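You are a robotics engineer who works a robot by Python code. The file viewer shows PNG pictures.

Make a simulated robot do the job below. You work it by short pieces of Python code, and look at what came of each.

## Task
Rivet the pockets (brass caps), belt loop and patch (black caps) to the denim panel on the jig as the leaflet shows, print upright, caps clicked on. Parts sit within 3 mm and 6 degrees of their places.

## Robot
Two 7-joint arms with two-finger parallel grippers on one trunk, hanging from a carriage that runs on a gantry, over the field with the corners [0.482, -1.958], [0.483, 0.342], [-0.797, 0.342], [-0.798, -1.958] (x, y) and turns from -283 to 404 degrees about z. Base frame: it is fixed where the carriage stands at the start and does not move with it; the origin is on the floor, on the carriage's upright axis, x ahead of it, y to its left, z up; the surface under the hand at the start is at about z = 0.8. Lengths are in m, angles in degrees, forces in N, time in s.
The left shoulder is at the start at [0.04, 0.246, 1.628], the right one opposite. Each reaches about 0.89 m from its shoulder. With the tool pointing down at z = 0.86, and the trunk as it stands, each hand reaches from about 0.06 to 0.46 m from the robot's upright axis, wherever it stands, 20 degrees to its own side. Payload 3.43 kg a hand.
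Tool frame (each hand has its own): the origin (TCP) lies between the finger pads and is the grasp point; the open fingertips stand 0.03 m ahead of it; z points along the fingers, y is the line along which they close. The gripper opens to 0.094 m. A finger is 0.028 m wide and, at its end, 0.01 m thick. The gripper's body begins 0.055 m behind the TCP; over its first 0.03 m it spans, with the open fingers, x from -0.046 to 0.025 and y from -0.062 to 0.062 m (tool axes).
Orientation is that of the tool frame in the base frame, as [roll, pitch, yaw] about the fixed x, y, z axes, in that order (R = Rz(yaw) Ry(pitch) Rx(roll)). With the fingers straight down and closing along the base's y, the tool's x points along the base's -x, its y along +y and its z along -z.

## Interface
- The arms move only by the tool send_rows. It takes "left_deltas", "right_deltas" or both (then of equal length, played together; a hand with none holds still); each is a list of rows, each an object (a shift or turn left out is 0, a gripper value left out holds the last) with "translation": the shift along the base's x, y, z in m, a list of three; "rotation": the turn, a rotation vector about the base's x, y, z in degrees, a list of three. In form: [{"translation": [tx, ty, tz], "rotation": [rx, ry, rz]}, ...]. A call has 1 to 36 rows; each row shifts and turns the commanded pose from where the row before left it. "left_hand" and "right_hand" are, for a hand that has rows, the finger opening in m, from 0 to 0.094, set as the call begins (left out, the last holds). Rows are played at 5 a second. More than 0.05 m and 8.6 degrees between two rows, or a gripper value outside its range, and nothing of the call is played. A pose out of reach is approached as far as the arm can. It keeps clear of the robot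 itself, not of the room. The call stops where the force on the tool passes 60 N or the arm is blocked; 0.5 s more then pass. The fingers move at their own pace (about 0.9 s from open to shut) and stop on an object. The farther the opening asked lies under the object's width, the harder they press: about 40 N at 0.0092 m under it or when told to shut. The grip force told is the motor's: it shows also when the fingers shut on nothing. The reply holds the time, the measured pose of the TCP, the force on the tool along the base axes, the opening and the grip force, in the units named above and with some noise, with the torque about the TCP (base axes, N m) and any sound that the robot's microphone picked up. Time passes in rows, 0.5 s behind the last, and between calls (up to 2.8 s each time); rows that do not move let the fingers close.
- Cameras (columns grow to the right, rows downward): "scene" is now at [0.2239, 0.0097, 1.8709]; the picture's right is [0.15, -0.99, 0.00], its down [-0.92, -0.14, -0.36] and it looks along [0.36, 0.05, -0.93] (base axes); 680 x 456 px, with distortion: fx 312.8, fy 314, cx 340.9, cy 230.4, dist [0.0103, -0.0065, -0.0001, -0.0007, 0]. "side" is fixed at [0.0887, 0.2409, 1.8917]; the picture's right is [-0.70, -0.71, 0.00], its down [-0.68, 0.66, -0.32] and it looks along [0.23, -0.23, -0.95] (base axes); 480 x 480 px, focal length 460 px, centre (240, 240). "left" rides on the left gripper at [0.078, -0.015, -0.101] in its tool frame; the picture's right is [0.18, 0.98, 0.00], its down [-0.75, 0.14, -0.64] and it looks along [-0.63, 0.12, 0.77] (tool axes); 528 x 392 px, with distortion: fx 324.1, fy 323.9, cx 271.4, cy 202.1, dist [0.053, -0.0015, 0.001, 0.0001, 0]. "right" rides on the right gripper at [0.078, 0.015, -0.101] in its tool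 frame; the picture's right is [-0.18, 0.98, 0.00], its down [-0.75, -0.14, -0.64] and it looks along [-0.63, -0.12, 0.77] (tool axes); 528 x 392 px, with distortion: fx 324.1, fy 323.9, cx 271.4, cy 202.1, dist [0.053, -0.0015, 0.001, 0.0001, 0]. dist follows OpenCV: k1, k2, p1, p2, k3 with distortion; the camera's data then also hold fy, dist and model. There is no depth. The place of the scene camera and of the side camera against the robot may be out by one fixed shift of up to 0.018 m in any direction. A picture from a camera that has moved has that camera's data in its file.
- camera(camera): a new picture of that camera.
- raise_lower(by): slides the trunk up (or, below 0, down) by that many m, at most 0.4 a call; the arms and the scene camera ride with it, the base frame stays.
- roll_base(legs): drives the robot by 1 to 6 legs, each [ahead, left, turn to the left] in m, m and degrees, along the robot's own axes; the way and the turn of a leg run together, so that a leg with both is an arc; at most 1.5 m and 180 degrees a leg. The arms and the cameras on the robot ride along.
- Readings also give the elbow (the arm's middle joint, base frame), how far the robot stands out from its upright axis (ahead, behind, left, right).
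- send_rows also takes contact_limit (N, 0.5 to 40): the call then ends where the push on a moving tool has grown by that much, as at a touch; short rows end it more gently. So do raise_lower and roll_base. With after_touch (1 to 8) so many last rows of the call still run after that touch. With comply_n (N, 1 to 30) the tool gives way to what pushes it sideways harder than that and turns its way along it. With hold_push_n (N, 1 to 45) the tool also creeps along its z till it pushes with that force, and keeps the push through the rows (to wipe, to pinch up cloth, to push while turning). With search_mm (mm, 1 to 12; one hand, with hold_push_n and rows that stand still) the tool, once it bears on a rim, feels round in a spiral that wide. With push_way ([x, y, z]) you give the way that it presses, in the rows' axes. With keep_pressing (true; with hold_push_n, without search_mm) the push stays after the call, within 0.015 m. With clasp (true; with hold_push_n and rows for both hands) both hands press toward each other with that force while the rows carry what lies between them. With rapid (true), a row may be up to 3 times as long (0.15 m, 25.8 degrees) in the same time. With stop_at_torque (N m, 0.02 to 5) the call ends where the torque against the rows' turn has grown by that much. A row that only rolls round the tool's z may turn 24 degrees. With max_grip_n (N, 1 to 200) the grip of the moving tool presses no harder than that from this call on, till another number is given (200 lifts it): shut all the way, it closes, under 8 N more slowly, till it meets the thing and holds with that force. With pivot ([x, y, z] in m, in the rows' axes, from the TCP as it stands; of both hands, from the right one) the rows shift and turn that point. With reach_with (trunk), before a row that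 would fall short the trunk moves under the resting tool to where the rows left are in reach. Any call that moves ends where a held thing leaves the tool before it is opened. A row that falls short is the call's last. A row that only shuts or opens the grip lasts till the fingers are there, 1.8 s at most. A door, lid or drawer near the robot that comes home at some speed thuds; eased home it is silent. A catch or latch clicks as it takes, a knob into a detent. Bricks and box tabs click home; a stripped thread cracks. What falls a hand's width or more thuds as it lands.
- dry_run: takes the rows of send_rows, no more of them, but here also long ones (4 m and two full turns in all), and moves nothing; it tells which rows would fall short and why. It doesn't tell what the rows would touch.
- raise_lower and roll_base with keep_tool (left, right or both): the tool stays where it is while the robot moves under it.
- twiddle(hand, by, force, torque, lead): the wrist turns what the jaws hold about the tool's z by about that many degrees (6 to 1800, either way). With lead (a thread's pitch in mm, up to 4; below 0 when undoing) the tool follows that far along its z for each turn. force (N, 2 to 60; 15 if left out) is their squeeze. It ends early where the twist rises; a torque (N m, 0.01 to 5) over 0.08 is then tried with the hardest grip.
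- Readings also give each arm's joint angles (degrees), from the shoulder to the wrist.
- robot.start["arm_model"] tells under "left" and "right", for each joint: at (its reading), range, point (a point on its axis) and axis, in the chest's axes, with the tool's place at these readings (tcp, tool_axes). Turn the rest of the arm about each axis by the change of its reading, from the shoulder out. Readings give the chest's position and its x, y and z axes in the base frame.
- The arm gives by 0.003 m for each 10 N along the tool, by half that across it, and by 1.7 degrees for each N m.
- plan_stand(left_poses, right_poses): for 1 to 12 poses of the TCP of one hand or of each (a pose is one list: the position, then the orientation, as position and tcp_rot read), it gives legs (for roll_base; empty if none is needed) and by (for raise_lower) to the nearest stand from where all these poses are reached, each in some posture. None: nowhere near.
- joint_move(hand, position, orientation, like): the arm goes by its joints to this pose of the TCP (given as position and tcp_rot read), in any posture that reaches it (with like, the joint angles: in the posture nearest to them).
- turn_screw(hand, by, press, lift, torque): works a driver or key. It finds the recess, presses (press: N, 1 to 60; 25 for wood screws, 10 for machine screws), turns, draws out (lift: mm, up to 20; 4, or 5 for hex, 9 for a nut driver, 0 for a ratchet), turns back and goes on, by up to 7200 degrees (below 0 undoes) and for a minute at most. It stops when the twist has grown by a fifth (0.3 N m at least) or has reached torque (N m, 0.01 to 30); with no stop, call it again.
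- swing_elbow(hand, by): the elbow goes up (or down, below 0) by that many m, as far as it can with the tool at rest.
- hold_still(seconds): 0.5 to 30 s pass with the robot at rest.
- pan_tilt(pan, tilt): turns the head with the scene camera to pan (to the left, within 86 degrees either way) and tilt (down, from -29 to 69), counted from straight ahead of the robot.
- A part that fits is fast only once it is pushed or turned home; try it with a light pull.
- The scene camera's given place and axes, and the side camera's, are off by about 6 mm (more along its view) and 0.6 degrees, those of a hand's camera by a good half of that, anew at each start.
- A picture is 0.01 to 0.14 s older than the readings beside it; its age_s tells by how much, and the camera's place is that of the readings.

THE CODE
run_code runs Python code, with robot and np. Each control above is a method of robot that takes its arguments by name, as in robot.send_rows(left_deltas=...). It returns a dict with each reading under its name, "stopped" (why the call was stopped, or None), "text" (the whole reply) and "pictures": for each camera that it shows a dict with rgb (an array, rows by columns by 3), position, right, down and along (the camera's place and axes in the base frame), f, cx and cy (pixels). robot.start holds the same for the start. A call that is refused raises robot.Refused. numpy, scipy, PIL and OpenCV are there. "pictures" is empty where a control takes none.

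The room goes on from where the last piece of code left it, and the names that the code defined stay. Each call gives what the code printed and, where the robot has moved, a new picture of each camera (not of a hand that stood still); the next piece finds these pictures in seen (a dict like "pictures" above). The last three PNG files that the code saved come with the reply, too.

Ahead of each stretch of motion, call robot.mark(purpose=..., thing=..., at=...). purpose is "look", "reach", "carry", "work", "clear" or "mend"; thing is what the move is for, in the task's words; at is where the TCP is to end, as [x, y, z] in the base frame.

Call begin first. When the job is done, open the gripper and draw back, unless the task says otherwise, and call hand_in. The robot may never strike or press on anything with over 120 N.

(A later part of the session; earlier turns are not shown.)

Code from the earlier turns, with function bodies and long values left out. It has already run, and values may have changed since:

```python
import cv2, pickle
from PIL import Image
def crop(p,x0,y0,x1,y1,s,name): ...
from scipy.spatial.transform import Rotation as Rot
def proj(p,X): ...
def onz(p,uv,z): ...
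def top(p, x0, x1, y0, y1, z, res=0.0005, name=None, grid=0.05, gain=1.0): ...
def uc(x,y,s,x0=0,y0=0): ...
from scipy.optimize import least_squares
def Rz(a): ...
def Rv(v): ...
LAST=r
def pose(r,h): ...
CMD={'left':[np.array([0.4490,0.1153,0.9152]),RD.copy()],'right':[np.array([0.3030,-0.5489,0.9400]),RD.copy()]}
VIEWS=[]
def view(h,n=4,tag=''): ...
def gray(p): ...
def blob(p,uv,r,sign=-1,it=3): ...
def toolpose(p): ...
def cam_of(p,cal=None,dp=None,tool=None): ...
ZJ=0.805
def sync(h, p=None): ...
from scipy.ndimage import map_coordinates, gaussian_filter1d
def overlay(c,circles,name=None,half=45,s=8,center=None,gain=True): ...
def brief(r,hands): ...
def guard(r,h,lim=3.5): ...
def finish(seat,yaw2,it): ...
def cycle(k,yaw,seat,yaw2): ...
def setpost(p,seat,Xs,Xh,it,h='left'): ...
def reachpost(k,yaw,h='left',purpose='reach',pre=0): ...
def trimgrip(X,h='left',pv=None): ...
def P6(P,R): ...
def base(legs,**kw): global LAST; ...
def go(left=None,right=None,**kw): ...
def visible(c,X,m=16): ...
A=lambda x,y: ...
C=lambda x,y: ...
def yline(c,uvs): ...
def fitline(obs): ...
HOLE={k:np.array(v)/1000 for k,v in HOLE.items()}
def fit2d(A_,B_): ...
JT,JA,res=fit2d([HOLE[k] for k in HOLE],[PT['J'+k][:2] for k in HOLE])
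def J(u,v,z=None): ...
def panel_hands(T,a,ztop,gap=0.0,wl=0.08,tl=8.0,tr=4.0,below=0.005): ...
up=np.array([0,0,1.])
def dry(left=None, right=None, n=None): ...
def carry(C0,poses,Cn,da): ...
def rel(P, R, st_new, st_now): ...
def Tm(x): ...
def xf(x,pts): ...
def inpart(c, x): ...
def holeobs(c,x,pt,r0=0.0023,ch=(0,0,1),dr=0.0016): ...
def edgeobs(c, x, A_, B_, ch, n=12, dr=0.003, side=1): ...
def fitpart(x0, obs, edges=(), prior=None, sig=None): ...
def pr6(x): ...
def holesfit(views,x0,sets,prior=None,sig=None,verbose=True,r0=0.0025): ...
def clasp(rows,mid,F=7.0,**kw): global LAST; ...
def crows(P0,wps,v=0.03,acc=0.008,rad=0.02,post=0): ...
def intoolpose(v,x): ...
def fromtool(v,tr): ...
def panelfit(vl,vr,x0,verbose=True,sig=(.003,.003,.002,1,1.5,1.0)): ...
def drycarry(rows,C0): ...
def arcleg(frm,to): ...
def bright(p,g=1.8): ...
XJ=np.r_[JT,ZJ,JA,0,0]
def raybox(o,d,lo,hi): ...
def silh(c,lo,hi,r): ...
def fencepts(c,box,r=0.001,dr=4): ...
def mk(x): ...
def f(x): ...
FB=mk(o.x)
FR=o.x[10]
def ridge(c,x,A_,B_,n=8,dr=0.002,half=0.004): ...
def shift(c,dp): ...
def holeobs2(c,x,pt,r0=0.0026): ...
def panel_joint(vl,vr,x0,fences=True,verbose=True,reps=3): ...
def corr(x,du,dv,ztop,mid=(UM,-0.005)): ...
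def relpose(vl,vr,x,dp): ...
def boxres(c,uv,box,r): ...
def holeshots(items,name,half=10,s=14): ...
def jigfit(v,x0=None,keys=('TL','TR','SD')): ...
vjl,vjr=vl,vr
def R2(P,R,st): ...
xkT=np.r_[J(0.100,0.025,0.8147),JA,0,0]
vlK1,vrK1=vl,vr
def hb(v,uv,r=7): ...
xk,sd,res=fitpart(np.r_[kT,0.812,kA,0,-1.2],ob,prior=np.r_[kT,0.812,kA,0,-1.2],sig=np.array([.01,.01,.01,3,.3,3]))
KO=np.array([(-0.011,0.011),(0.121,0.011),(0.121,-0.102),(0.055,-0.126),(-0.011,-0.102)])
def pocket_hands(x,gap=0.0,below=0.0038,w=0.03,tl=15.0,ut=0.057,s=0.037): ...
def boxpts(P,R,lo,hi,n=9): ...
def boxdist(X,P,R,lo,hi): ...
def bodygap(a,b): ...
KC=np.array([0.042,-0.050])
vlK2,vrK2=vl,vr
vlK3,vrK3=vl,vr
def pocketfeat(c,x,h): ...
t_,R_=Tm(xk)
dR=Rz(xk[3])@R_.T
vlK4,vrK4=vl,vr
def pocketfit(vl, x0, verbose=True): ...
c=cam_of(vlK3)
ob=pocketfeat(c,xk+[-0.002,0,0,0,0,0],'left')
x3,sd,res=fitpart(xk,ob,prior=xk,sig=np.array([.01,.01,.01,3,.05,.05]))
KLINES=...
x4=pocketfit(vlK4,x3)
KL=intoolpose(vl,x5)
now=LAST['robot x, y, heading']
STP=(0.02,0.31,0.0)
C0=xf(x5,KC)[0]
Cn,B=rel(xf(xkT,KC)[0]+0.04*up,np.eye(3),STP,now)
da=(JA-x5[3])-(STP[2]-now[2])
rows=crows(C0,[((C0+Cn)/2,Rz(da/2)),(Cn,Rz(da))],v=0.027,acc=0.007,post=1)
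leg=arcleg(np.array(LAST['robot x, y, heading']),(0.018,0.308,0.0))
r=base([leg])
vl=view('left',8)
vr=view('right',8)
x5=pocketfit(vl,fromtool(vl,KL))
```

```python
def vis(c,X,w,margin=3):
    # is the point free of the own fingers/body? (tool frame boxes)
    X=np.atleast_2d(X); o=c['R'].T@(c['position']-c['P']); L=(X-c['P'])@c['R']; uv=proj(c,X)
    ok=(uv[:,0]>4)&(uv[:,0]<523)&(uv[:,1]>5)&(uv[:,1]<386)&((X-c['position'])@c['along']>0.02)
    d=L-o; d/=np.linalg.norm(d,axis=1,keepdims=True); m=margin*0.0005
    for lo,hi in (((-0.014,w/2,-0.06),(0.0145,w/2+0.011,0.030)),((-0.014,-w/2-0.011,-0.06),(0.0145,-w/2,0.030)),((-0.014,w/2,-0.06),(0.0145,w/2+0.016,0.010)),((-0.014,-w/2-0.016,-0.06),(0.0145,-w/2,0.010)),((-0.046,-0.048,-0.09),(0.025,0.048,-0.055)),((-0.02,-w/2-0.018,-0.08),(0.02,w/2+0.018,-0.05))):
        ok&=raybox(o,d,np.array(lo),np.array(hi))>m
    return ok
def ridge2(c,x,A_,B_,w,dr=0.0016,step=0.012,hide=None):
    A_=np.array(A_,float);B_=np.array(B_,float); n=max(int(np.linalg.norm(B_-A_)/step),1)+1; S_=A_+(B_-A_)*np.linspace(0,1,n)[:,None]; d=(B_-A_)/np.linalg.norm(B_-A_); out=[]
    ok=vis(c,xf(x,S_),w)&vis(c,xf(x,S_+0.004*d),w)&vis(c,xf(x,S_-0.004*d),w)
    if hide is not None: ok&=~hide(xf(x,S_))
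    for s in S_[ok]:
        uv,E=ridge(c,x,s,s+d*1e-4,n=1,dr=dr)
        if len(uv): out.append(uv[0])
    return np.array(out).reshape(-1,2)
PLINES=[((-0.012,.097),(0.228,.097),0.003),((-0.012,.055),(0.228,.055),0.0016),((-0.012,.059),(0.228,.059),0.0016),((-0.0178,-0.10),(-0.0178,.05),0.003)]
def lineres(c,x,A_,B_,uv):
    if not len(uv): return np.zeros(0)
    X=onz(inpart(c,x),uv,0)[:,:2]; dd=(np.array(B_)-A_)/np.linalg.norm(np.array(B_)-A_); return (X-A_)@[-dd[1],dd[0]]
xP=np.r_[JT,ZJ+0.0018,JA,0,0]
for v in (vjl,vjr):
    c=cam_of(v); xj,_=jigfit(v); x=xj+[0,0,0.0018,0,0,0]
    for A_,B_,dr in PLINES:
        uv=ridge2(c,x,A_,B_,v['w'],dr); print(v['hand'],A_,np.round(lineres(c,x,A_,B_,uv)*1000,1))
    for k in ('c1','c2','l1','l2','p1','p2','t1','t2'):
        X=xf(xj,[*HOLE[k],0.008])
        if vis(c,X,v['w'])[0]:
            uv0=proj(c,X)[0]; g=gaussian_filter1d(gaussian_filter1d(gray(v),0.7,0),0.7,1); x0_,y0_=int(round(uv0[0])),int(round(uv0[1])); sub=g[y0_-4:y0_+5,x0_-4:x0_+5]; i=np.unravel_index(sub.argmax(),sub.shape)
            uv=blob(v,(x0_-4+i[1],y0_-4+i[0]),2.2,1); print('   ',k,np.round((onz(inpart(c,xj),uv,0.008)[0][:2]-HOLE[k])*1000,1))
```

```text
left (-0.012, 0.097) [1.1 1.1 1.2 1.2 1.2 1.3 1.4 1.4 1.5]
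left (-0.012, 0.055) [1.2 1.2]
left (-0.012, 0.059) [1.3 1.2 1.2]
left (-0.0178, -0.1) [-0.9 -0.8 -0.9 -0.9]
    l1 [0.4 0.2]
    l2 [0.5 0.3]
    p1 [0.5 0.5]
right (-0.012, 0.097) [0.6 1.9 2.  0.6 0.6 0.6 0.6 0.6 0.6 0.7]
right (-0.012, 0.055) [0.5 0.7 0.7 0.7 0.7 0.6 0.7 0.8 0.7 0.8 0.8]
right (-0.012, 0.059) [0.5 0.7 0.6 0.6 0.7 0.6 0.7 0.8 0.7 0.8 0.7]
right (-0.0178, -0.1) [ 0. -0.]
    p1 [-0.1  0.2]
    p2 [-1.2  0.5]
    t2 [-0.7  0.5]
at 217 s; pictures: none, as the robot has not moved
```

```python
ZP=ZJ+0.0018
xP=np.r_[J(0,0.0008,ZP),JA,0,0]
POFF=np.array([-0.0001,0.0004])
def inpoly(poly,pts): return np.array([cv2.pointPolygonTest(np.float32(poly),(float(p_[0]),float(p_[1])),True) for p_ in pts])
def hider(c,x,outline,m=5):
    poly=proj(c,xf(x,outline)); return lambda X: inpoly(poly,proj(c,X))>-m
def tipobs(v,c,k,z=0.008):
    uv0=proj(c,J(*(HOLE[k]+POFF),ZJ+z))[0]; g=gaussian_filter1d(gaussian_filter1d(gray(v),0.7,0),0.7,1); x0_,y0_=int(round(uv0[0])),int(round(uv0[1])); sub=g[y0_-3:y0_+4,x0_-3:x0_+4]; i=np.unravel_index(sub.argmax(),sub.shape)
    return blob(v,(x0_-3+i[1],y0_-3+i[0]),2.2,1)
def camfix(v,hide=None,tips=(),fences=('TL','TR','SD'),verbose=True,sig=(.0012,.0012,.001,.12,.12,.12)):
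    C=cam_of(v); dp=np.zeros(6)
    for rep in range(2):
        c=shift(C,dp); ed=[(A_,B_,ridge2(c,xP,A_,B_,v['w'],dr,hide=hide)) for A_,B_,dr in PLINES if rep or dr>0.002]
        fe=[(k,fencepts(inpart(c,XJ),FB[k],FR,3)) for k in fences]; fe=[d for d in fe if len(d[1])>5]
        tp=[(k,tipobs(v,c,k)) for k in tips]
        def f(d,det=False):
            c=shift(C,d); R=[lineres(c,xP,A_,B_,uv)/0.0003 for A_,B_,uv in ed]+[boxres(inpart(c,XJ),uv,FB[k],FR)/0.0006 for k,uv in fe]+[(proj(c,J(*(HOLE[k]+POFF),ZJ+0.008))[0]-uv)/1.0 for k,uv in tp]+[d/np.array(sig)]
            return R if det else np.concatenate(R)
        o=least_squares(f,dp,x_scale=[.001]*3+[.1]*3,loss='soft_l1',f_scale=1.5,max_nfev=10); dp=o.x
    if verbose: print('camfix',v['hand'],np.round(dp*[1e3,1e3,1e3,1,1,1],2),[(len(a),round(float(np.mean(a)),1)) for a in f(dp,True)[:-1] if len(a)])
    return dp
def moved(v,dp,x):
    # part pose x (measured with the raw camera) carried along with the camera correction
    c=cam_of(v); t,R=Tm(x); M=Rv(dp[3:]); t=c['P']+dp[:3]+M@(t-c['P']); R=M@R
    a=np.degrees(np.arctan2(R[1,0],R[0,0])); e=np.degrees(Rot.from_matrix(Rz(-a)@R).as_rotvec()); return np.r_[t,a,e[0],e[1]]
def offsets(x,pairs):
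    for hk,jk in pairs: print('  ',jk,'offset u,v / height over panel mm',np.round(Rz(-JA)@(xf(x,HOLE[hk])[0]-J(*(HOLE[jk]+POFF),ZP))*1000,1))
KLINES=[((0.01,-0.00715),(0.105,-0.00715),0.0025),((0.1147,-0.015),(0.1147,-0.09),0.0015),((0.1187,-0.03),(0.1187,-0.09),0.0015)]
def pocketfit2(vl,vr,x0,KRr):
    x=pocketfit(vl,x0,False); return x
def pocketmeas(vl,vr,x0):
    x=pocketfit(vl,x0); dp=camfix(vl,hider(cam_of(vl),x,KO),tips=('t1',)); xw=moved(vl,dp,x); print(pr6(xw)); offsets(xw,(('k1','p1'),('k2','p2')))
    return x,xw
x5,xw=pocketmeas(vl,vr,x5)
# tilt about u from the right camera: where the slanted edge's stitch sits
c=cam_of(vr); Image.fromarray(np.hstack([top(inpart(cam_of(v),x5),-0.025,0.135,-0.14,0.045,0,0.0003,None,grid=0.01,gain=1.5) for v in (vl,vr)])).save('a.png')
```

```text
pocket [0.3753 0.3051 0.8548 | 58.30 -1.56 0.36] sd [0.1  0.26 0.31 0.15 1.07 0.5 ] 2 3 rms 0.30
camfix left [ 0.41  1.13 -0.06  0.02 -0.02  0.08] [(10, 0.1), (5, 0.0), (5, 0.0), (47, -0.1), (2, -0.5)]
[0.3758 0.3062 0.8547 | 58.37 -1.57 0.33]
   p1 offset u,v / height over panel mm [ 5.4  5.1 41.9]
   p2 offset u,v / height over panel mm [ 5.4  6.9 41.3]
at 217 s; pictures: a.png
```

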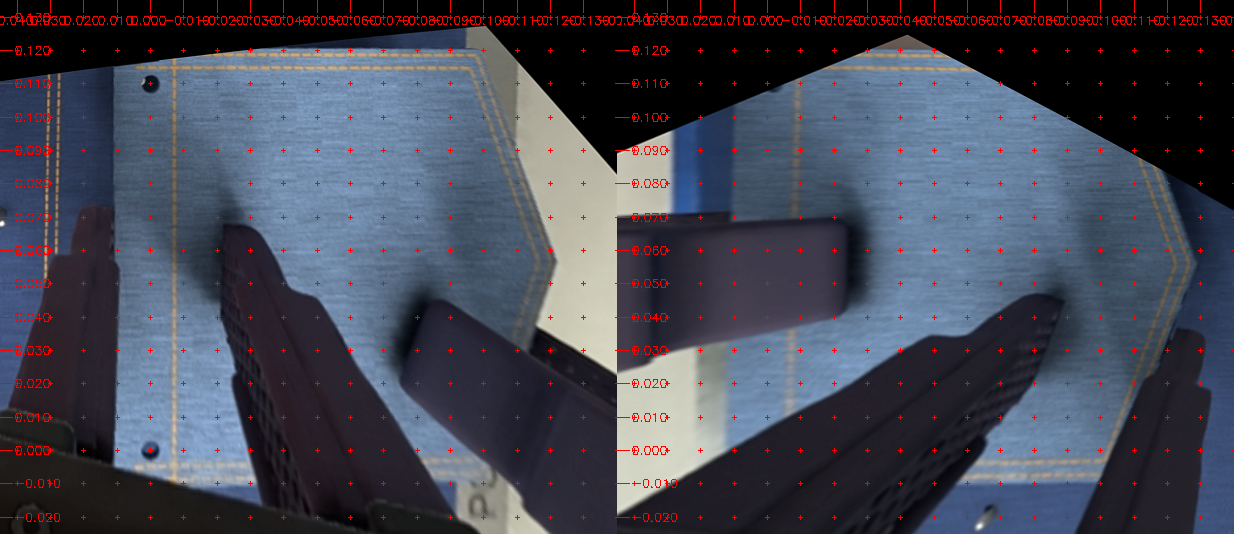

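```python
def slant(side,off):
    B_=KO[4] if side<0 else KO[2]; d=(B_-KO[3])/np.linalg.norm(B_-KO[3]); n=np.array([-d[1],d[0]]); n=n if n[1]>0 else -n
    return tuple(KO[3]+d*0.010+n*off),tuple(KO[3]+d*0.060+n*off)
for v,x in ((vlK3,x3),(vrK3,xk),(vrK2,xk),(vrK1,xk)):
    c=cam_of(v)
    for nm,(A_,B_) in (('Lin',slant(-1,0.0063)),('Rin',slant(1,0.0063)),('Lout',slant(-1,0.0023)),('Rout',slant(1,0.0023)),('sideL',((-0.0047,-0.09),(-0.0047,-0.015))),('sideR',((0.1147,-0.09),(0.1147,-0.015))),('top',((0.005,-0.00715),(0.105,-0.00715)))):
        uv=ridge2(c,x,A_,B_,v['w'],0.0018,step=0.01); print(v['id'],v['hand'],nm,np.round(lineres(c,x,A_,B_,uv)*1000,1))
```

```text
81 left Lin []
81 left Rin []
81 left Lout []
81 left Rout [-1.5]
81 left sideL [0.5]
81 left sideR [ 0.1  0.1  0.1  0.1  0.  -0.  -0.1 -0.1]
81 left top [-0.1 -0.1 -0.  -0.   0.  -0.  -0.1 -0.  -0.  -0. ]
82 right Lin []
82 right Rin []
82 right Lout []
82 right Rout []
82 right sideL [1.2 1.2]
82 right sideR [-0.5 -0.5 -0.6]
82 right top [0.8 0.2 0.1]
80 right Lin [1.5 0.9]
80 right Rin [-1.2 -1.5]
80 right Lout [1.2 1.1]
80 right Rout [-0.9]
80 right sideL [1.  1.  0.9]
80 right sideR [-0.3 -0.3 -0.4]
80 right top [1.  0.8 0.7 0.6 0.4 0.3 0.2 0.1]
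78 right Lin [1.1 1.2 1.3 1.5 1.6]
78 right Rin [-0.8 -1. ]
78 right Lout [0.8 0.9]
78 right Rout [-0.5]
78 right sideL [1.  1.  0.9 0.7 0.5 0.5]
78 right sideR [-0.  -0.1]
78 right top [ 0.6  0.5  0.4  0.2  0.1 -0. ]
at 217 s; pictures: none, as the robot has not moved
```

```python
def pocketfit(vl,x0,verbose=True):
    c=cam_of(vl); x=np.array(x0,float); x[4]=-0.2; pri=x.copy()
    for rep in range(3):
        ob=pocketfeat(c,x,'left'); ed=[]
        for A_,B_,dr in KLINES:
            uv,E=ridge(c,x,A_,B_,n=6,dr=dr)
            if len(uv) and (rep or dr>0.002): ed.append((c,np.array(A_),np.array(B_),uv,0.0002))
        x,sd,res=fitpart(x,ob,ed,prior=pri,sig=np.array([.004,.004,.003,2,0.3,2]))
    if verbose: print('pocket',pr6(x),'sd',np.round(sd*[1e3,1e3,1e3,1,1,1],2),len(ob),len(ed),'rms %.2f'%np.sqrt(np.mean(res**2)))
    return x
x5,xw=pocketmeas(vl,vr,x5); KL=intoolpose(vl,x5)
def kcorr(x5,xw,h):
    tgt=np.r_[J(*(HOLE['p1']+POFF),ZP+h),JA,0,0]
    d=xf(tgt,KC)[0]-xf(xw,KC)[0]; dR=Tm(tgt)[1]@Tm(xw)[1].T; C0=xf(x5,KC)[0]
    print('move',np.round(d*1000,1),np.round(np.degrees(Rot.from_matrix(dR).as_rotvec()),2)); return C0,d,dR
C0,d,dR=kcorr(x5,xw,0.0125)
rows=crows(C0,[(C0+d*[1,1,0.6],dR),(C0+d,None)],v=0.007,acc=0.003,rad=0.006,post=2); drycarry(rows,C0)
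r=clasp(rows,C0,F=5.0)
vl=view('left',8); sync('left',vl); vr=view('right',4); sync('right',vr)
x5,xw=pocketmeas(vl,vr,fromtool(vl,KL)); KL=intoolpose(vl,x5)
Image.fromarray(np.hstack([overlay(cam_of(vl),[(xf(x5,HOLE[k])[0],0.0026)],half=12,s=20) for k in ('k1','k2')])).save('a.png')
```

```text
pocket [0.3752 0.3049 0.8547 | 58.15 -0.26 0.80] sd [0.09 0.18 0.28 0.09 0.29 0.34] 2 3 rms 0.33
camfix left [ 0.41  1.13 -0.06  0.02 -0.02  0.08] [(10, 0.1), (5, 0.0), (5, 0.0), (47, -0.1), (2, -0.5)]
[0.3757 0.3060 0.8546 | 58.22 -0.26 0.78]
   p1 offset u,v / height over panel mm [ 5.2  5.  41.8]
   p2 offset u,v / height over panel mm [ 5.2  6.5 40.3]
move [  1.5  -8.  -29. ] [ 0.79 -0.19 -0.79]
left t 218.8 pos [0.4062, 0.3445, 0.8539] rot [165.7, -1.2, 56.5] F [-3.0, 4.2, -0.6] T [0.12, 0.07, 0.05] w 0.0308 g 2.1 q [ 45  20 -90  85 -49 -45  10]
right t 218.8 pos [0.4794, 0.2593, 0.8537] rot [-165.0, -0.4, 36.4] F [2.9, -3.7, -0.3] T [-0.11, -0.05, 0.05] w 0.031 g 2.5 q [  71    9 -126   61  -41   14  -66]
pocket [0.3785 0.2977 0.8262 | 57.54 -0.20 0.01] sd [0.43 0.62 1.84 0.11 0.3  0.4 ] 1 3 rms 0.30
camfix left [ 0.75 -0.9  -0.38  0.02 -0.03  0.24] [(6, -2.9), (7, -0.2), (2, 0.1)]
[0.3795 0.2966 0.8258 | 57.78 -0.21 -0.02]
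   p1 offset u,v / height over panel mm [-0.6 -3.2 13. ]
   p2 offset u,v / height over panel mm [-0.6 -2.6 13.1]
at 219 s; pictures: scene, right, left, side, a.png
```

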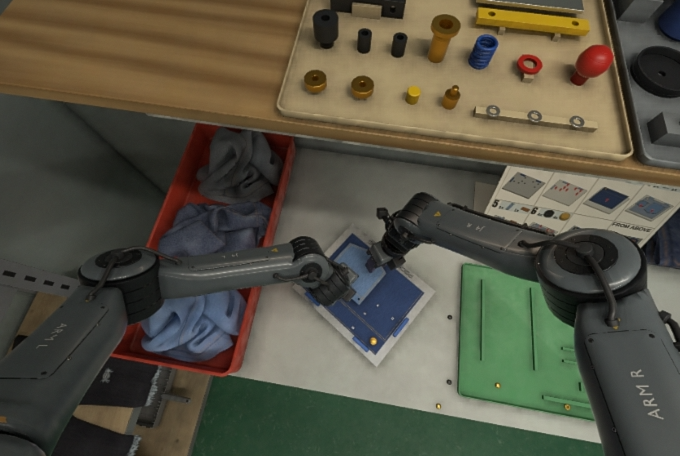

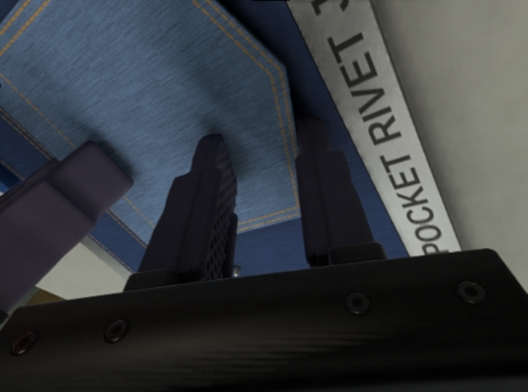

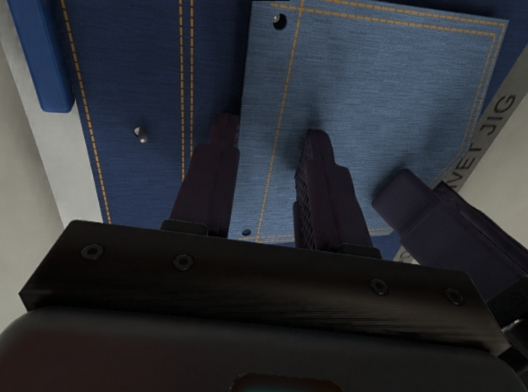

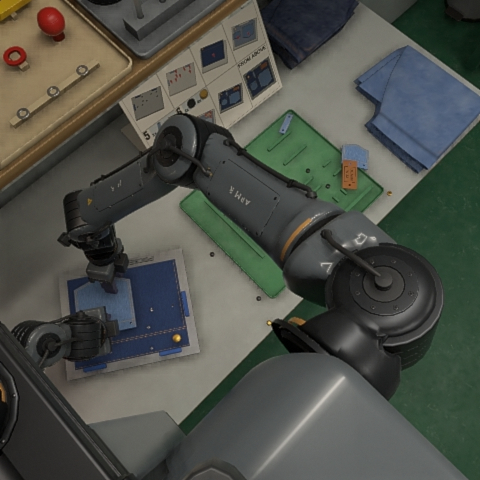

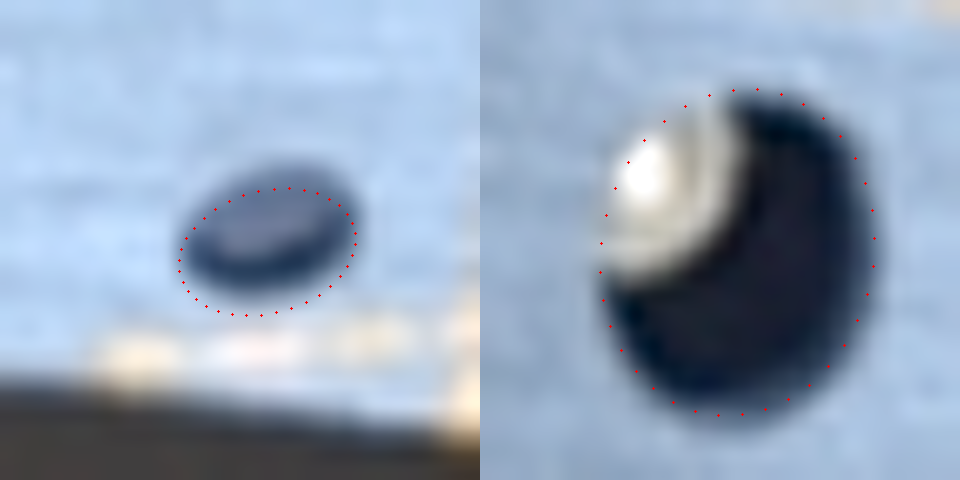

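```python
c=cam_of(vl); print(vl['meas'][0],toolpose(vl)[0])
uv=uc(643-480,172,20,int(proj(c,xf(x5,HOLE['k2']))[0][0])-12,int(proj(c,xf(x5,HOLE['k2']))[0][1])-12); print(uv)
uvt=blob(vl,uv,2.2,1); Xt=onz(c,uvt,ZJ+0.008)[0]; print('p2 tip in jig frame',np.round(Rz(-JA)@(Xt-J(*HOLE['p2']))*1000,1),'hole',np.round(Rz(-JA)@(xf(x5,HOLE['k2'])[0]-J(*HOLE['p2']))*1000,1))
im=top(inpart(c,xP),0.08,0.24,0.0,0.125,0,0.00015,None,grid=0.005,gain=2.2); Image.fromarray(im).save('a.png')
for A_,B_,dr in PLINES[:3]:
    uv=ridge2(c,xP,A_,B_,vl['w'],dr,hide=hider(c,x5,KO)); print(np.round(lineres(c,xP,A_,B_,uv)*1000,1))
```

```text
[0.4062 0.3445 0.8539] [0.40612428 0.34497409 0.8524417 ]
[274.675  17.125]
p2 tip in jig frame [-0.6 -1.4  8. ] hole [-0.4 -1.3 15.2]
[ 2.5  2.4  2.6  2.4 -1.9 -1.9 -1.9]
[]
[]
at 219 s; pictures: a.png
```

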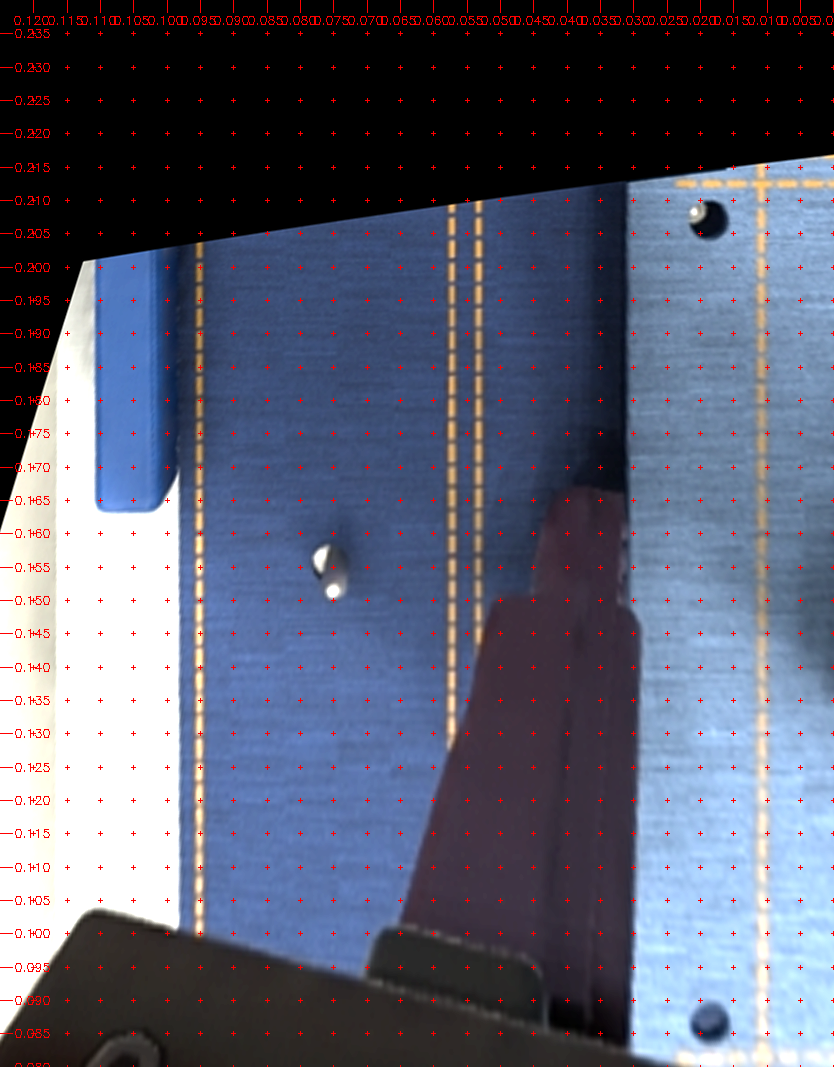

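```python
print(x5,KC,xf(x5,KC))
print(CMD)
```

```text
[ 3.78535524e-01  2.97651434e-01  8.26218497e-01  5.75405512e+01
 -2.00100037e-01  1.07923525e-02] [ 0.042 -0.05 ] [[0.44326537 0.30625488 0.82638521]]
{'left': [array([0.40612428, 0.34497409, 0.8524417 ]), array([[ 0.55181594,  0.80519344,  0.21716973],
       [ 0.83370294, -0.53914911, -0.1194054 ],
       [ 0.02094242,  0.24694484, -0.96880321]])], 'right': [array([0.47863824, 0.2597413 , 0.8529737 ]), array([[ 0.80487418,  0.57465298, -0.14816041],
       [ 0.59340443, -0.77639547,  0.21232349],
       [ 0.00698126, -0.25881274, -0.96590229]])]}
at 219 s; pictures: none, as the robot has not moved
```

```python
C0=xf(x5,KC)[0]
robot.mark(purpose='carry',thing='large pocket',at=[float(a) for a in CMD['left'][0]+[0,0,-0.0065]])
r=clasp(crows(C0,[(C0+[0,0,-0.0052],None)],v=0.0015,acc=0.002,post=3),C0,F=5.0)
print(r['text'][-900:])
vl=view('left',6); vr=view('right',6)
crop(bright(vl),0,0,528,392,2,'a.png'); crop(bright(vr),0,0,528,392,2,'b.png')
x=x5.copy(); x[2]-=0.0052
x6=pocketfit(vl,x); print(HOLE)
```

```text
left t 220.5 pos [0.4048, 0.3462, 0.8499] rot [165.8, -1.2, 56.5] F [-1.7, 5.1, 3.4] T [0.18, 0.19, 0.07] w 0.0309 g 2.2 q [ 45  20 -90  84 -48 -45   9]
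right t 220.5 pos [0.4787, 0.2608, 0.8486] rot [-165.2, -0.4, 36.5] F [2.8, -4.6, 5.8] T [-0.25, -0.06, 0.03] w 0.0308 g 1.5 q [  71    8 -126   60  -41   14  -67]
]
left_gripper_width: 0.0309
left_grasp_force: 2.2
left_joint angles: [44.8, 20.1, -90.2, 84.4, -48.2, -44.7, 9.4]
left_elbow: [0.281, 0.6564, 1.1964]
right_position: [0.4787, 0.2608, 0.8486]
right_tcp_rot: [-165.2, -0.4, 36.5]
right_wrist_force: [2.8, -4.6, 5.8]
right_mean force: [1.03, -4.79, 5.33]
right_wrist_torque: [-0.25, -0.06, 0.03]
right_gripper_width: 0.0308
right_grasp_force: 1.5
right_joint angles: [70.7, 8.3, -126.3, 60.4, -41.0, 14.1, -66.6]
right_elbow: [0.3674, 0.0522, 1.2989]
left joints allow a turn about the tool's z of: [220.0, -280.0]
right joints allow a turn about the tool's z of: [350.0, -120.0]
trunk travel left (down, up): [-0.585, 0.196]
robot x, y, heading: [0.0125, 0.3189, 0.3]
stands out: [0.581, 0.094, 0.4, 0.355]
chest position: [0.0107, 0.321, 1.4313]
chest axes: [[1.0, 0.0059, 0.0001], [-0.0059, 1.0, 0.0], [-0.0001, 0.0, 1.0]]
head pan, tilt: [8.7, 68.8]
pocket [0.3767 0.2988 0.8230 | 57.56 -0.21 0.15] sd [0.43 0.63 1.87 0.11 0.3  0.41] 1 3 rms 0.32
{'c1': array([0., 0.]), 'c2': array([0.05, 0.  ]), 'l2': array([0.063, 0.039]), 'l1': array([0.063, 0.087]), 'p1': array([0.1  , 0.025]), 't1': array([0.155, 0.077]), 't2': array([0.211, 0.077]), 'p2': array([0.21 , 0.025]), 'k1': array([0., 0.]), 'k2': array([0.11, 0.  ])}
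at 221 s; pictures: scene, right, left, side, a.png, b.png
```

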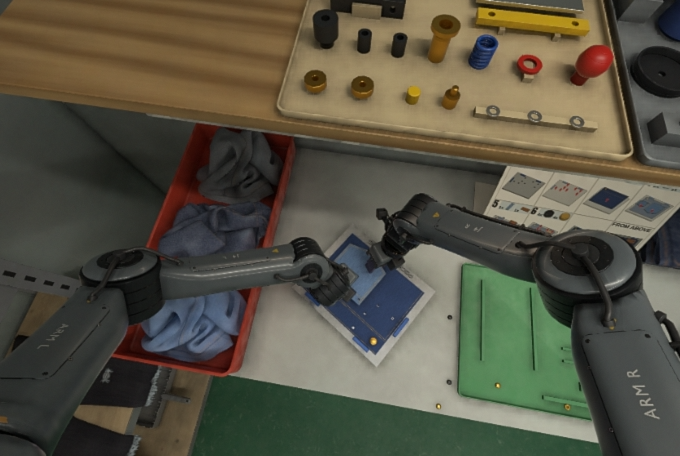

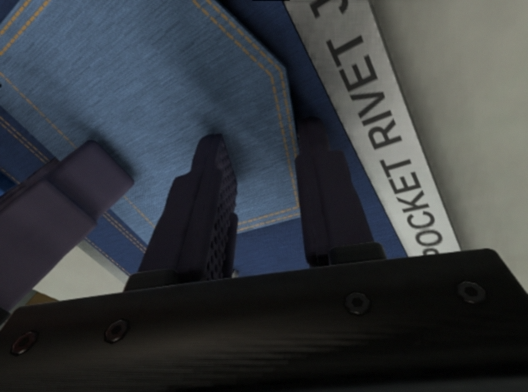

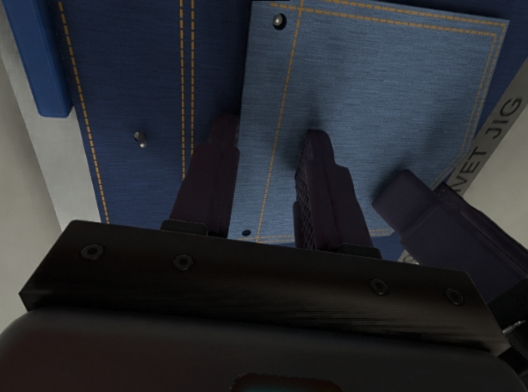

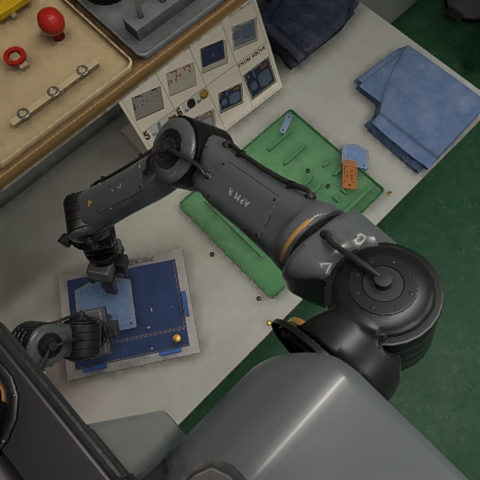

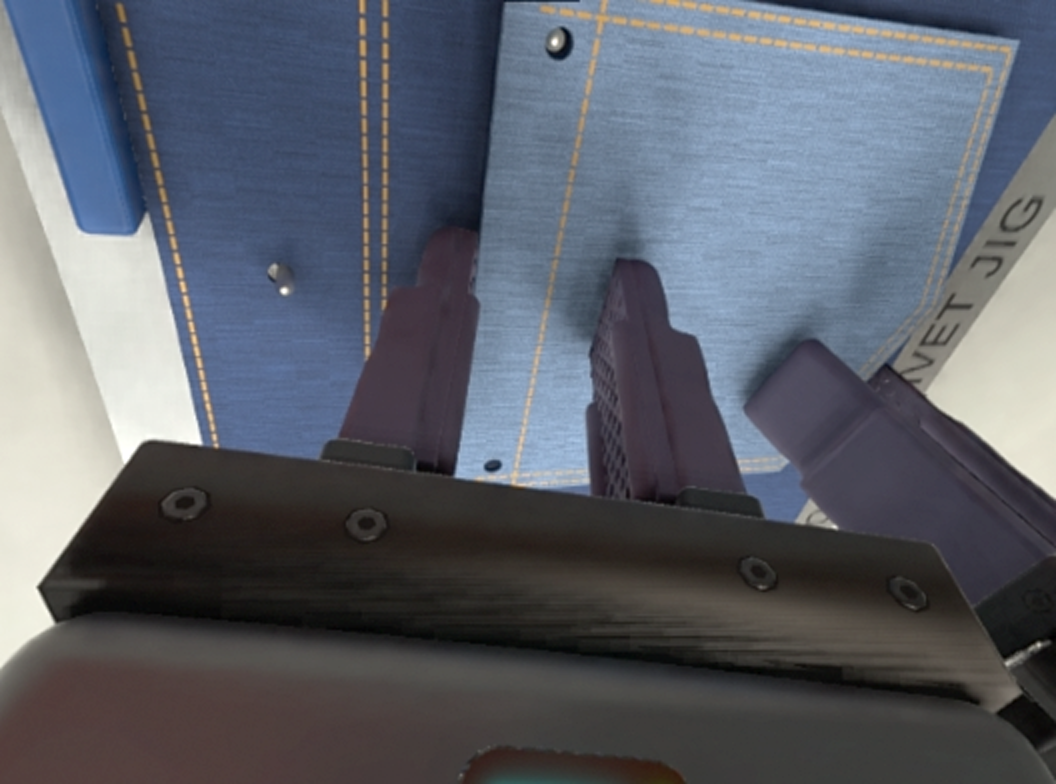

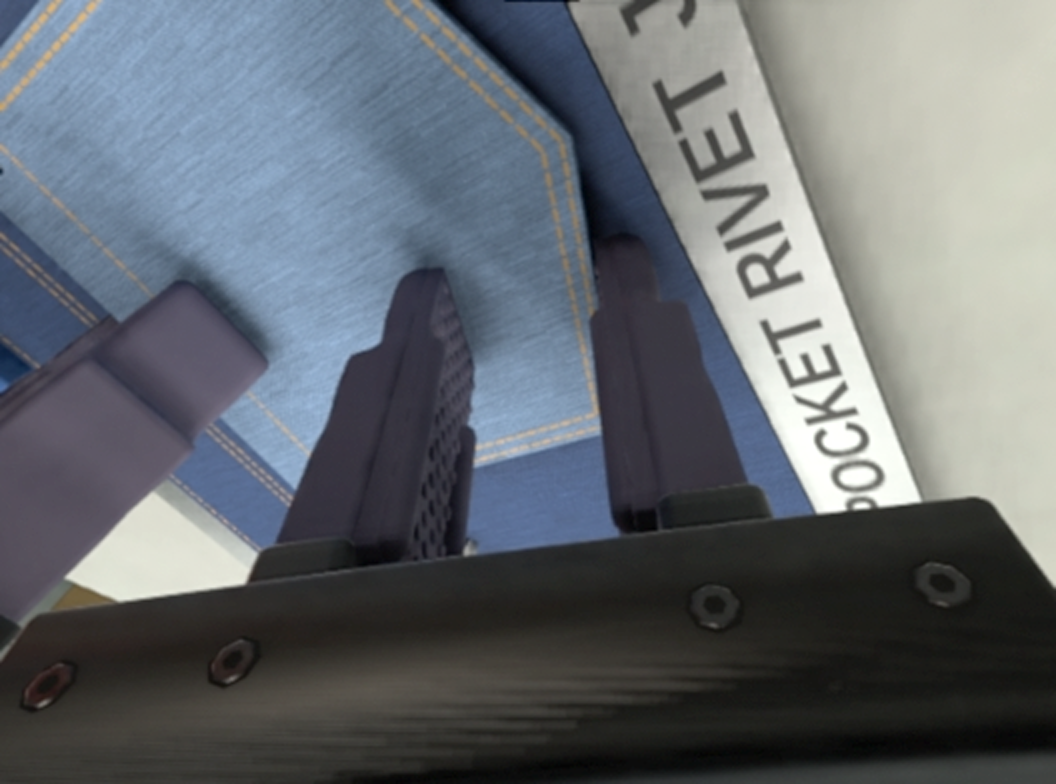

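```python
print(r['text'][:700])
c=cam_of(vl); print(c['P'], cam_of(vr)['P'])
crop(bright(vl),255,0,305,45,14,'a.png'); crop(bright(vl),222,208,272,253,14,'b.png')
for k,jk in (('k1','p1'),('k2','p2')):
    print(k,proj(c,xf(x6,HOLE[k])), [proj(c,J(*(HOLE[jk]+POFF),z)).round(1) for z in (0.8128,0.820)])
for k in ('t1',): print(proj(c,J(*(HOLE[k]+POFF),0.8128)),proj(c,J(*(HOLE[k]+POFF),0.820)))
crop(bright(vr),215,250,265,295,14,'c.png')
cr=cam_of(vr)
for k in HOLE:
    if k[0]!='k': print(k,proj(cr,J(*(HOLE[k]+POFF),0.820)).round(1))
print(pr6(fromtool(vl,KL)))
```

```text
time_s: 220.5
left_position: [0.4048, 0.3462, 0.8499]
left_tcp_rot: [165.8, -1.2, 56.5]
left_wrist_force: [-1.7, 5.1, 3.4]
left_mean force: [-2.95, 5.05, 3.34]
left_wrist_torque: [0.18, 0.19, 0.07]
left_gripper_width: 0.0309
left_grasp_force: 2.2
left_joint angles: [44.8, 20.1, -90.2, 84.4, -48.2, -44.7, 9.4]
left_elbow: [0.281, 0.6564, 1.1964]
right_position: [0.4787, 0.2608, 0.8486]
right_tcp_rot: [-165.2, -0.4, 36.5]
right_wrist_force: [2.8, -4.6, 5.8]
right_mean force: [1.03, -4.79, 5.33]
right_wrist_torque: [-0.25, -0.06, 0.03]
right_gripper_width: 0.0308
right_grasp_force: 1.5
right_joint angles: [70.7, 8.3, -126.3, 60.4, -41.0, 14.1, -66.6]
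right_elbow: [0.3674, 0.0522, 1.2989]
left j
[0.4043007  0.3461444  0.84933524] [0.4786222  0.26042739 0.84866303]
k1 [[245.91275903 233.00820013]] [array([[243.4, 220.5]]), array([[245.6, 228.9]])]
k2 [[279.19568506  21.23708333]] [array([[274.2,  13.9]]), array([[278.9,  18.4]])]
[[142.91501409 136.69549991]] [[142.1900664  144.96780525]]
c1 [[271.1 320.4]]
c2 [[232.9 279. ]]
l2 [[180.6 275.2]]
l1 [[138.3 283.9]]
p1 [[158.2 236.5]]
t1 [[ 43.4 194.7]]
t2 [[-49.4 118.2]]
p2 [[-6.7 78. ]]
[0.3766 0.2988 0.8232 | 57.54 -0.06 0.07]
at 221 s; pictures: a.png, b.png, c.png
```

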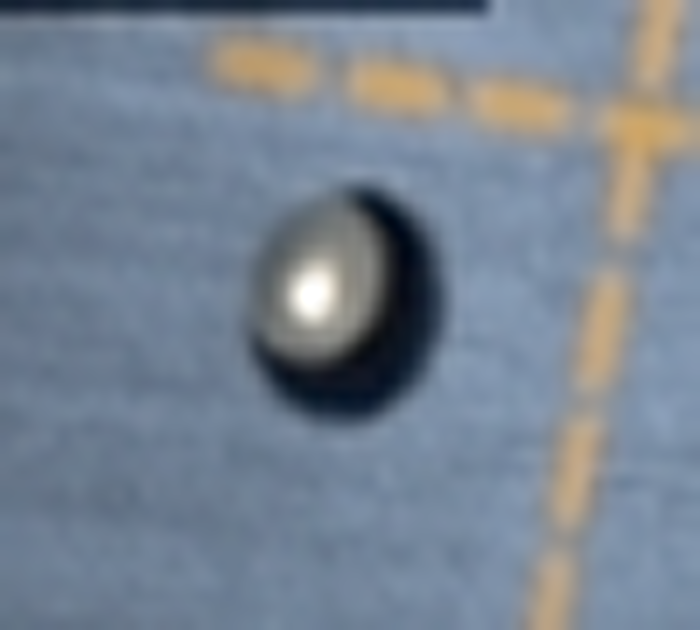

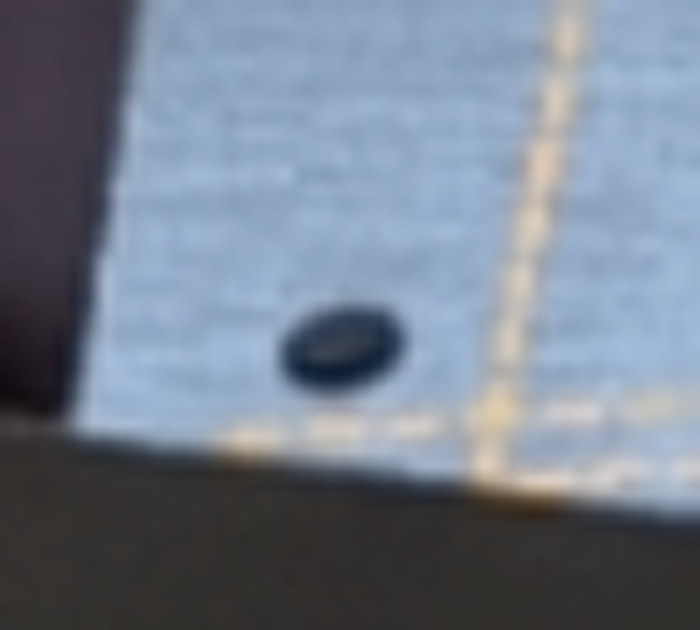

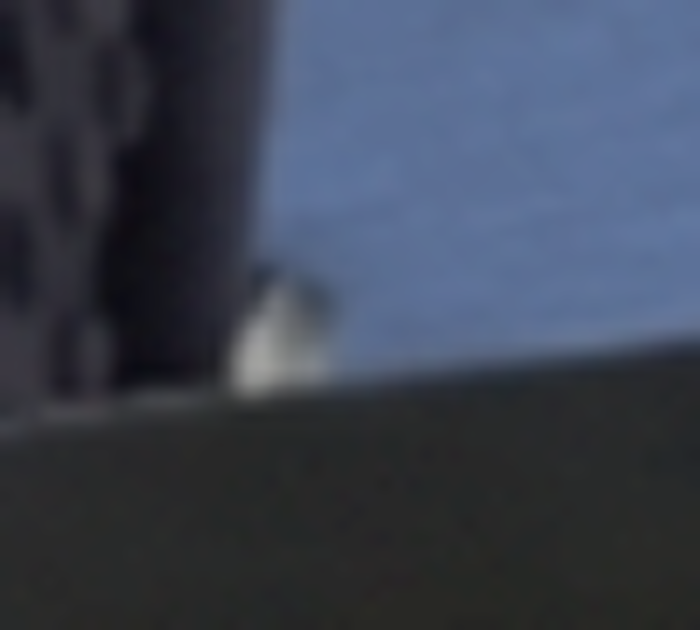

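```python
for v in VIEWS[-8:]:
    rr=v['r']; print(v['id'],v['hand'],rr.get('time_s'),[rr.get(k) for k in ('left_wrist_force','right_wrist_force')], v['meas'][0])
crop(bright(vl),120,115,165,160,14,'a.png')
print(PLINES, xP, POFF, KO)
print([ (k,LAST[k]) for k in LAST if 'torque' in k])
# mean of torques from camera readings
Ts=[];
for i in range(12):
    q=robot.camera(camera='left')
    Ts.append(np.r_[q['left_wrist_force'],q['left_wrist_torque'],q['right_wrist_force'],q['right_wrist_torque']] if 'left_wrist_force' in q else None)
print(list(q.keys()))
if Ts[0] is not None: print(np.mean(Ts,0).round(3),np.std(Ts,0).round(3))
```

```text
87 left None [None, None] [ 0.3744 -0.3186  0.8806]
88 right None [None, None] [ 0.4475 -0.4044  0.8827]
89 left None [None, None] [0.4027 0.353  0.8816]
90 right None [None, None] [0.4786 0.2697 0.8824]
91 left None [None, None] [0.4062 0.3445 0.8539]
92 right None [None, None] [0.4794 0.2593 0.8537]
93 left None [None, None] [0.4048 0.3462 0.8499]
94 right None [None, None] [0.4787 0.2608 0.8486]
[((-0.012, 0.097), (0.228, 0.097), 0.003), ((-0.012, 0.055), (0.228, 0.055), 0.0016), ((-0.012, 0.059), (0.228, 0.059), 0.0016), ((-0.0178, -0.1), (-0.0178, 0.05), 0.003)] [ 0.34406661  0.20149198  0.81277325 57.4289549   0.          0.        ] [-0.0001  0.0004] [[-0.011  0.011]
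 [ 0.121  0.011]
 [ 0.121 -0.102]
 [ 0.055 -0.126]
 [-0.011 -0.102]]
[('left_wrist_torque', [0.18, 0.19, 0.07]), ('right_wrist_torque', [-0.25, -0.06, 0.03])]
['stopped', 'text', 'taken', 'pictures']
at 221 s; pictures: a.png
```

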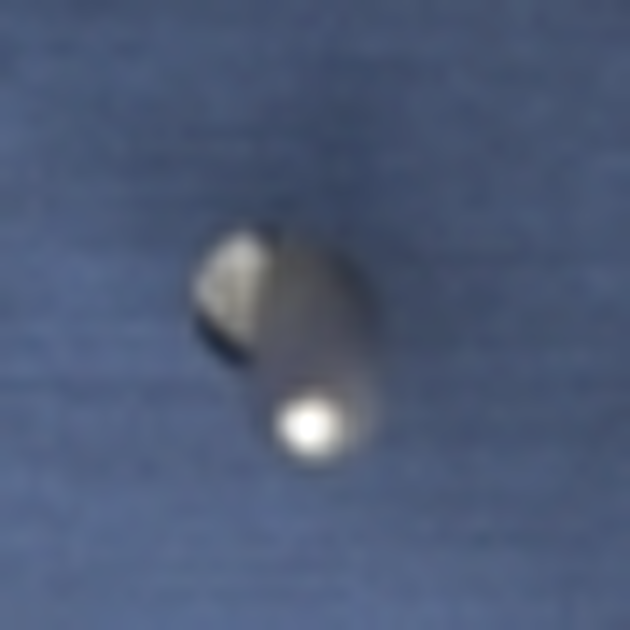

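```python
C=cam_of(vl); hid=hider(C,x6,KO)
ed=[(A_,B_,ridge2(C,xP,A_,B_,vl['w'],0.0016,hide=hid)) for A_,B_,dr in PLINES[:3]]
for A_,B_,uv in ed: print(A_,len(uv),np.round(lineres(C,xP,A_,B_,uv)*1000,1))
tp=[('t1',np.array([142.4,143.1])),('p2',np.array([277.7,20.1]))]
def f(d,det=False):
    c=shift(C,d); R=[lineres(c,xP,A_,B_,uv)/0.0003 for A_,B_,uv in ed]+[(proj(c,J(*(HOLE[k]+POFF),0.8183))[0]-uv)/0.8 for k,uv in tp]+[d/np.array([.0015,.0015,.0015,.12,.12,.12])]
    return R if det else np.concatenate(R)
o=least_squares(f,np.zeros(6),x_scale=[.001]*3+[.1]*3,loss='soft_l1'); dp=o.x; print(dp*[1e3,1e3,1e3,1,1,1],[np.round(a,1) for a in f(dp,True)], np.sqrt(np.diag(np.linalg.inv(o.jac.T@o.jac)))*[1e3,1e3,1e3,1,1,1])
ob=[(C,HOLE['k1'],np.array([222+342/14-.5,208+348/14-.5]),0.3),(C,HOLE['k2'],np.array([279.15,21.15]),0.3)]
edg=[]
for A_,B_,dr in KLINES:
    uv,E=ridge(C,x6,A_,B_,n=6,dr=0.0012)
    if len(uv): edg.append((C,np.array(A_),np.array(B_),uv,0.0002))
x7,sd,res=fitpart(x6,ob,edg,prior=x6,sig=np.array([.004,.004,.003,2,1,2])); print(pr6(x7),sd*[1e3,1e3,1e3,1,1,1])
offsets(x7,(('k1','p1'),('k2','p2'))); offsets(moved(vl,dp,x7),(('k1','p1'),('k2','p2')))
```

```text
(-0.012, 0.097) 7 [0.6 0.6 0.6 0.6 0.6 0.6 0.6]
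(-0.012, 0.055) 4 [0.4 0.4 0.4 0.4]
(-0.012, 0.059) 5 [0.5 0.5 0.4 0.4 0.4]
[ 0.72121782  0.25634984 -0.440627   -0.01263597  0.00963047  0.03709696] [array([0. , 0. , 0.1, 0.1, 0.1, 0.1, 0.2]), array([0.1, 0.1, 0.1, 0.1]), array([0.2, 0.2, 0. , 0.1, 0.1]), array([-1.4,  1.9]), array([-1.3, -1. ]), array([ 0.5,  0.2, -0.3, -0.1,  0.1,  0.3])] [0.25738945 0.35564857 0.51691154 0.1202702  0.11986567 0.10930031]
[0.3768 0.2986 0.8225 | 57.55 -0.38 0.18] [0.09604511 0.19858658 0.28831789 0.11005235 0.80934238 0.40060373]
   p1 offset u,v / height over panel mm [-0.4  0.1  9.7]
   p2 offset u,v / height over panel mm [-0.4  0.4  9.4]
   p1 offset u,v / height over panel mm [ 0.2 -0.4  9.3]
   p2 offset u,v / height over panel mm [ 0.2 -0.1  8.9]
at 221 s; pictures: none, as the robot has not moved
```

```python
V=Rz(JA)@[0,1,0]; NR=np.array([np.cos(np.radians(308)),np.sin(np.radians(308)),0])
def R_(t): return {'translation':[float(a) for a in t],'rotation':[0.,0.,0.]}
l1=np.array([-0.0008,0.0010,0.0011]); r1=np.array([0.0004,-0.00105,0.0017]); UPZ=np.array([0,0,1.])
Lr=[l1*.3,l1*.4,l1*.3]+[0*V]*3+[V*0.0005+UPZ*0.0002,V*0.001+UPZ*0.0003,V*0.0012+UPZ*0.0004,V*0.0012+UPZ*0.0006,V*0.001+UPZ*0.001]
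Rr=[r1*.3,r1*.4,r1*.3]+[NR*0.0007+UPZ*0.0002,NR*0.001+UPZ*0.0002,NR*0.0012+UPZ*0.0003,NR*0.0012+UPZ*0.0004,NR*0.001+UPZ*0.0006,NR*0.0005+UPZ*0.0006,UPZ*0.0005,UPZ*0.0003]
robot.mark(purpose='clear',thing='large pocket',at=[float(a) for a in CMD['left'][0]+np.sum(Lr,0)])
r=robot.send_rows(left_deltas=[R_(t) for t in Lr],right_deltas=[R_(t) for t in Rr]); LAST=r
for h in ('left','right'): CMD[h]=list(pose(r,h))
brief(r,['left','right'])
vl=view('left',6); vr=view('right',6)
crop(bright(vl),100,0,400,260,3,'a.png'); crop(bright(vr),0,0,528,392,2,'b.png')
```

```text
left t 223.0 pos [0.4021, 0.3471, 0.852] rot [165.2, -0.9, 56.4] F [0.3, -0.1, 0.6] T [0.02, -0.01, 0.02] w 0.0305 g 0.1 q [ 45  21 -90  86 -48 -45  10]
right t 223.0 pos [0.482, 0.2572, 0.8514] rot [-164.5, -0.5, 36.4] F [0.6, -0.4, -1.0] T [0.01, 0.02, -0.01] w 0.0303 g 0.1 q [  71    9 -126   60  -41   15  -67]
at 223 s; pictures: scene, right, left, side, a.png, b.png
```

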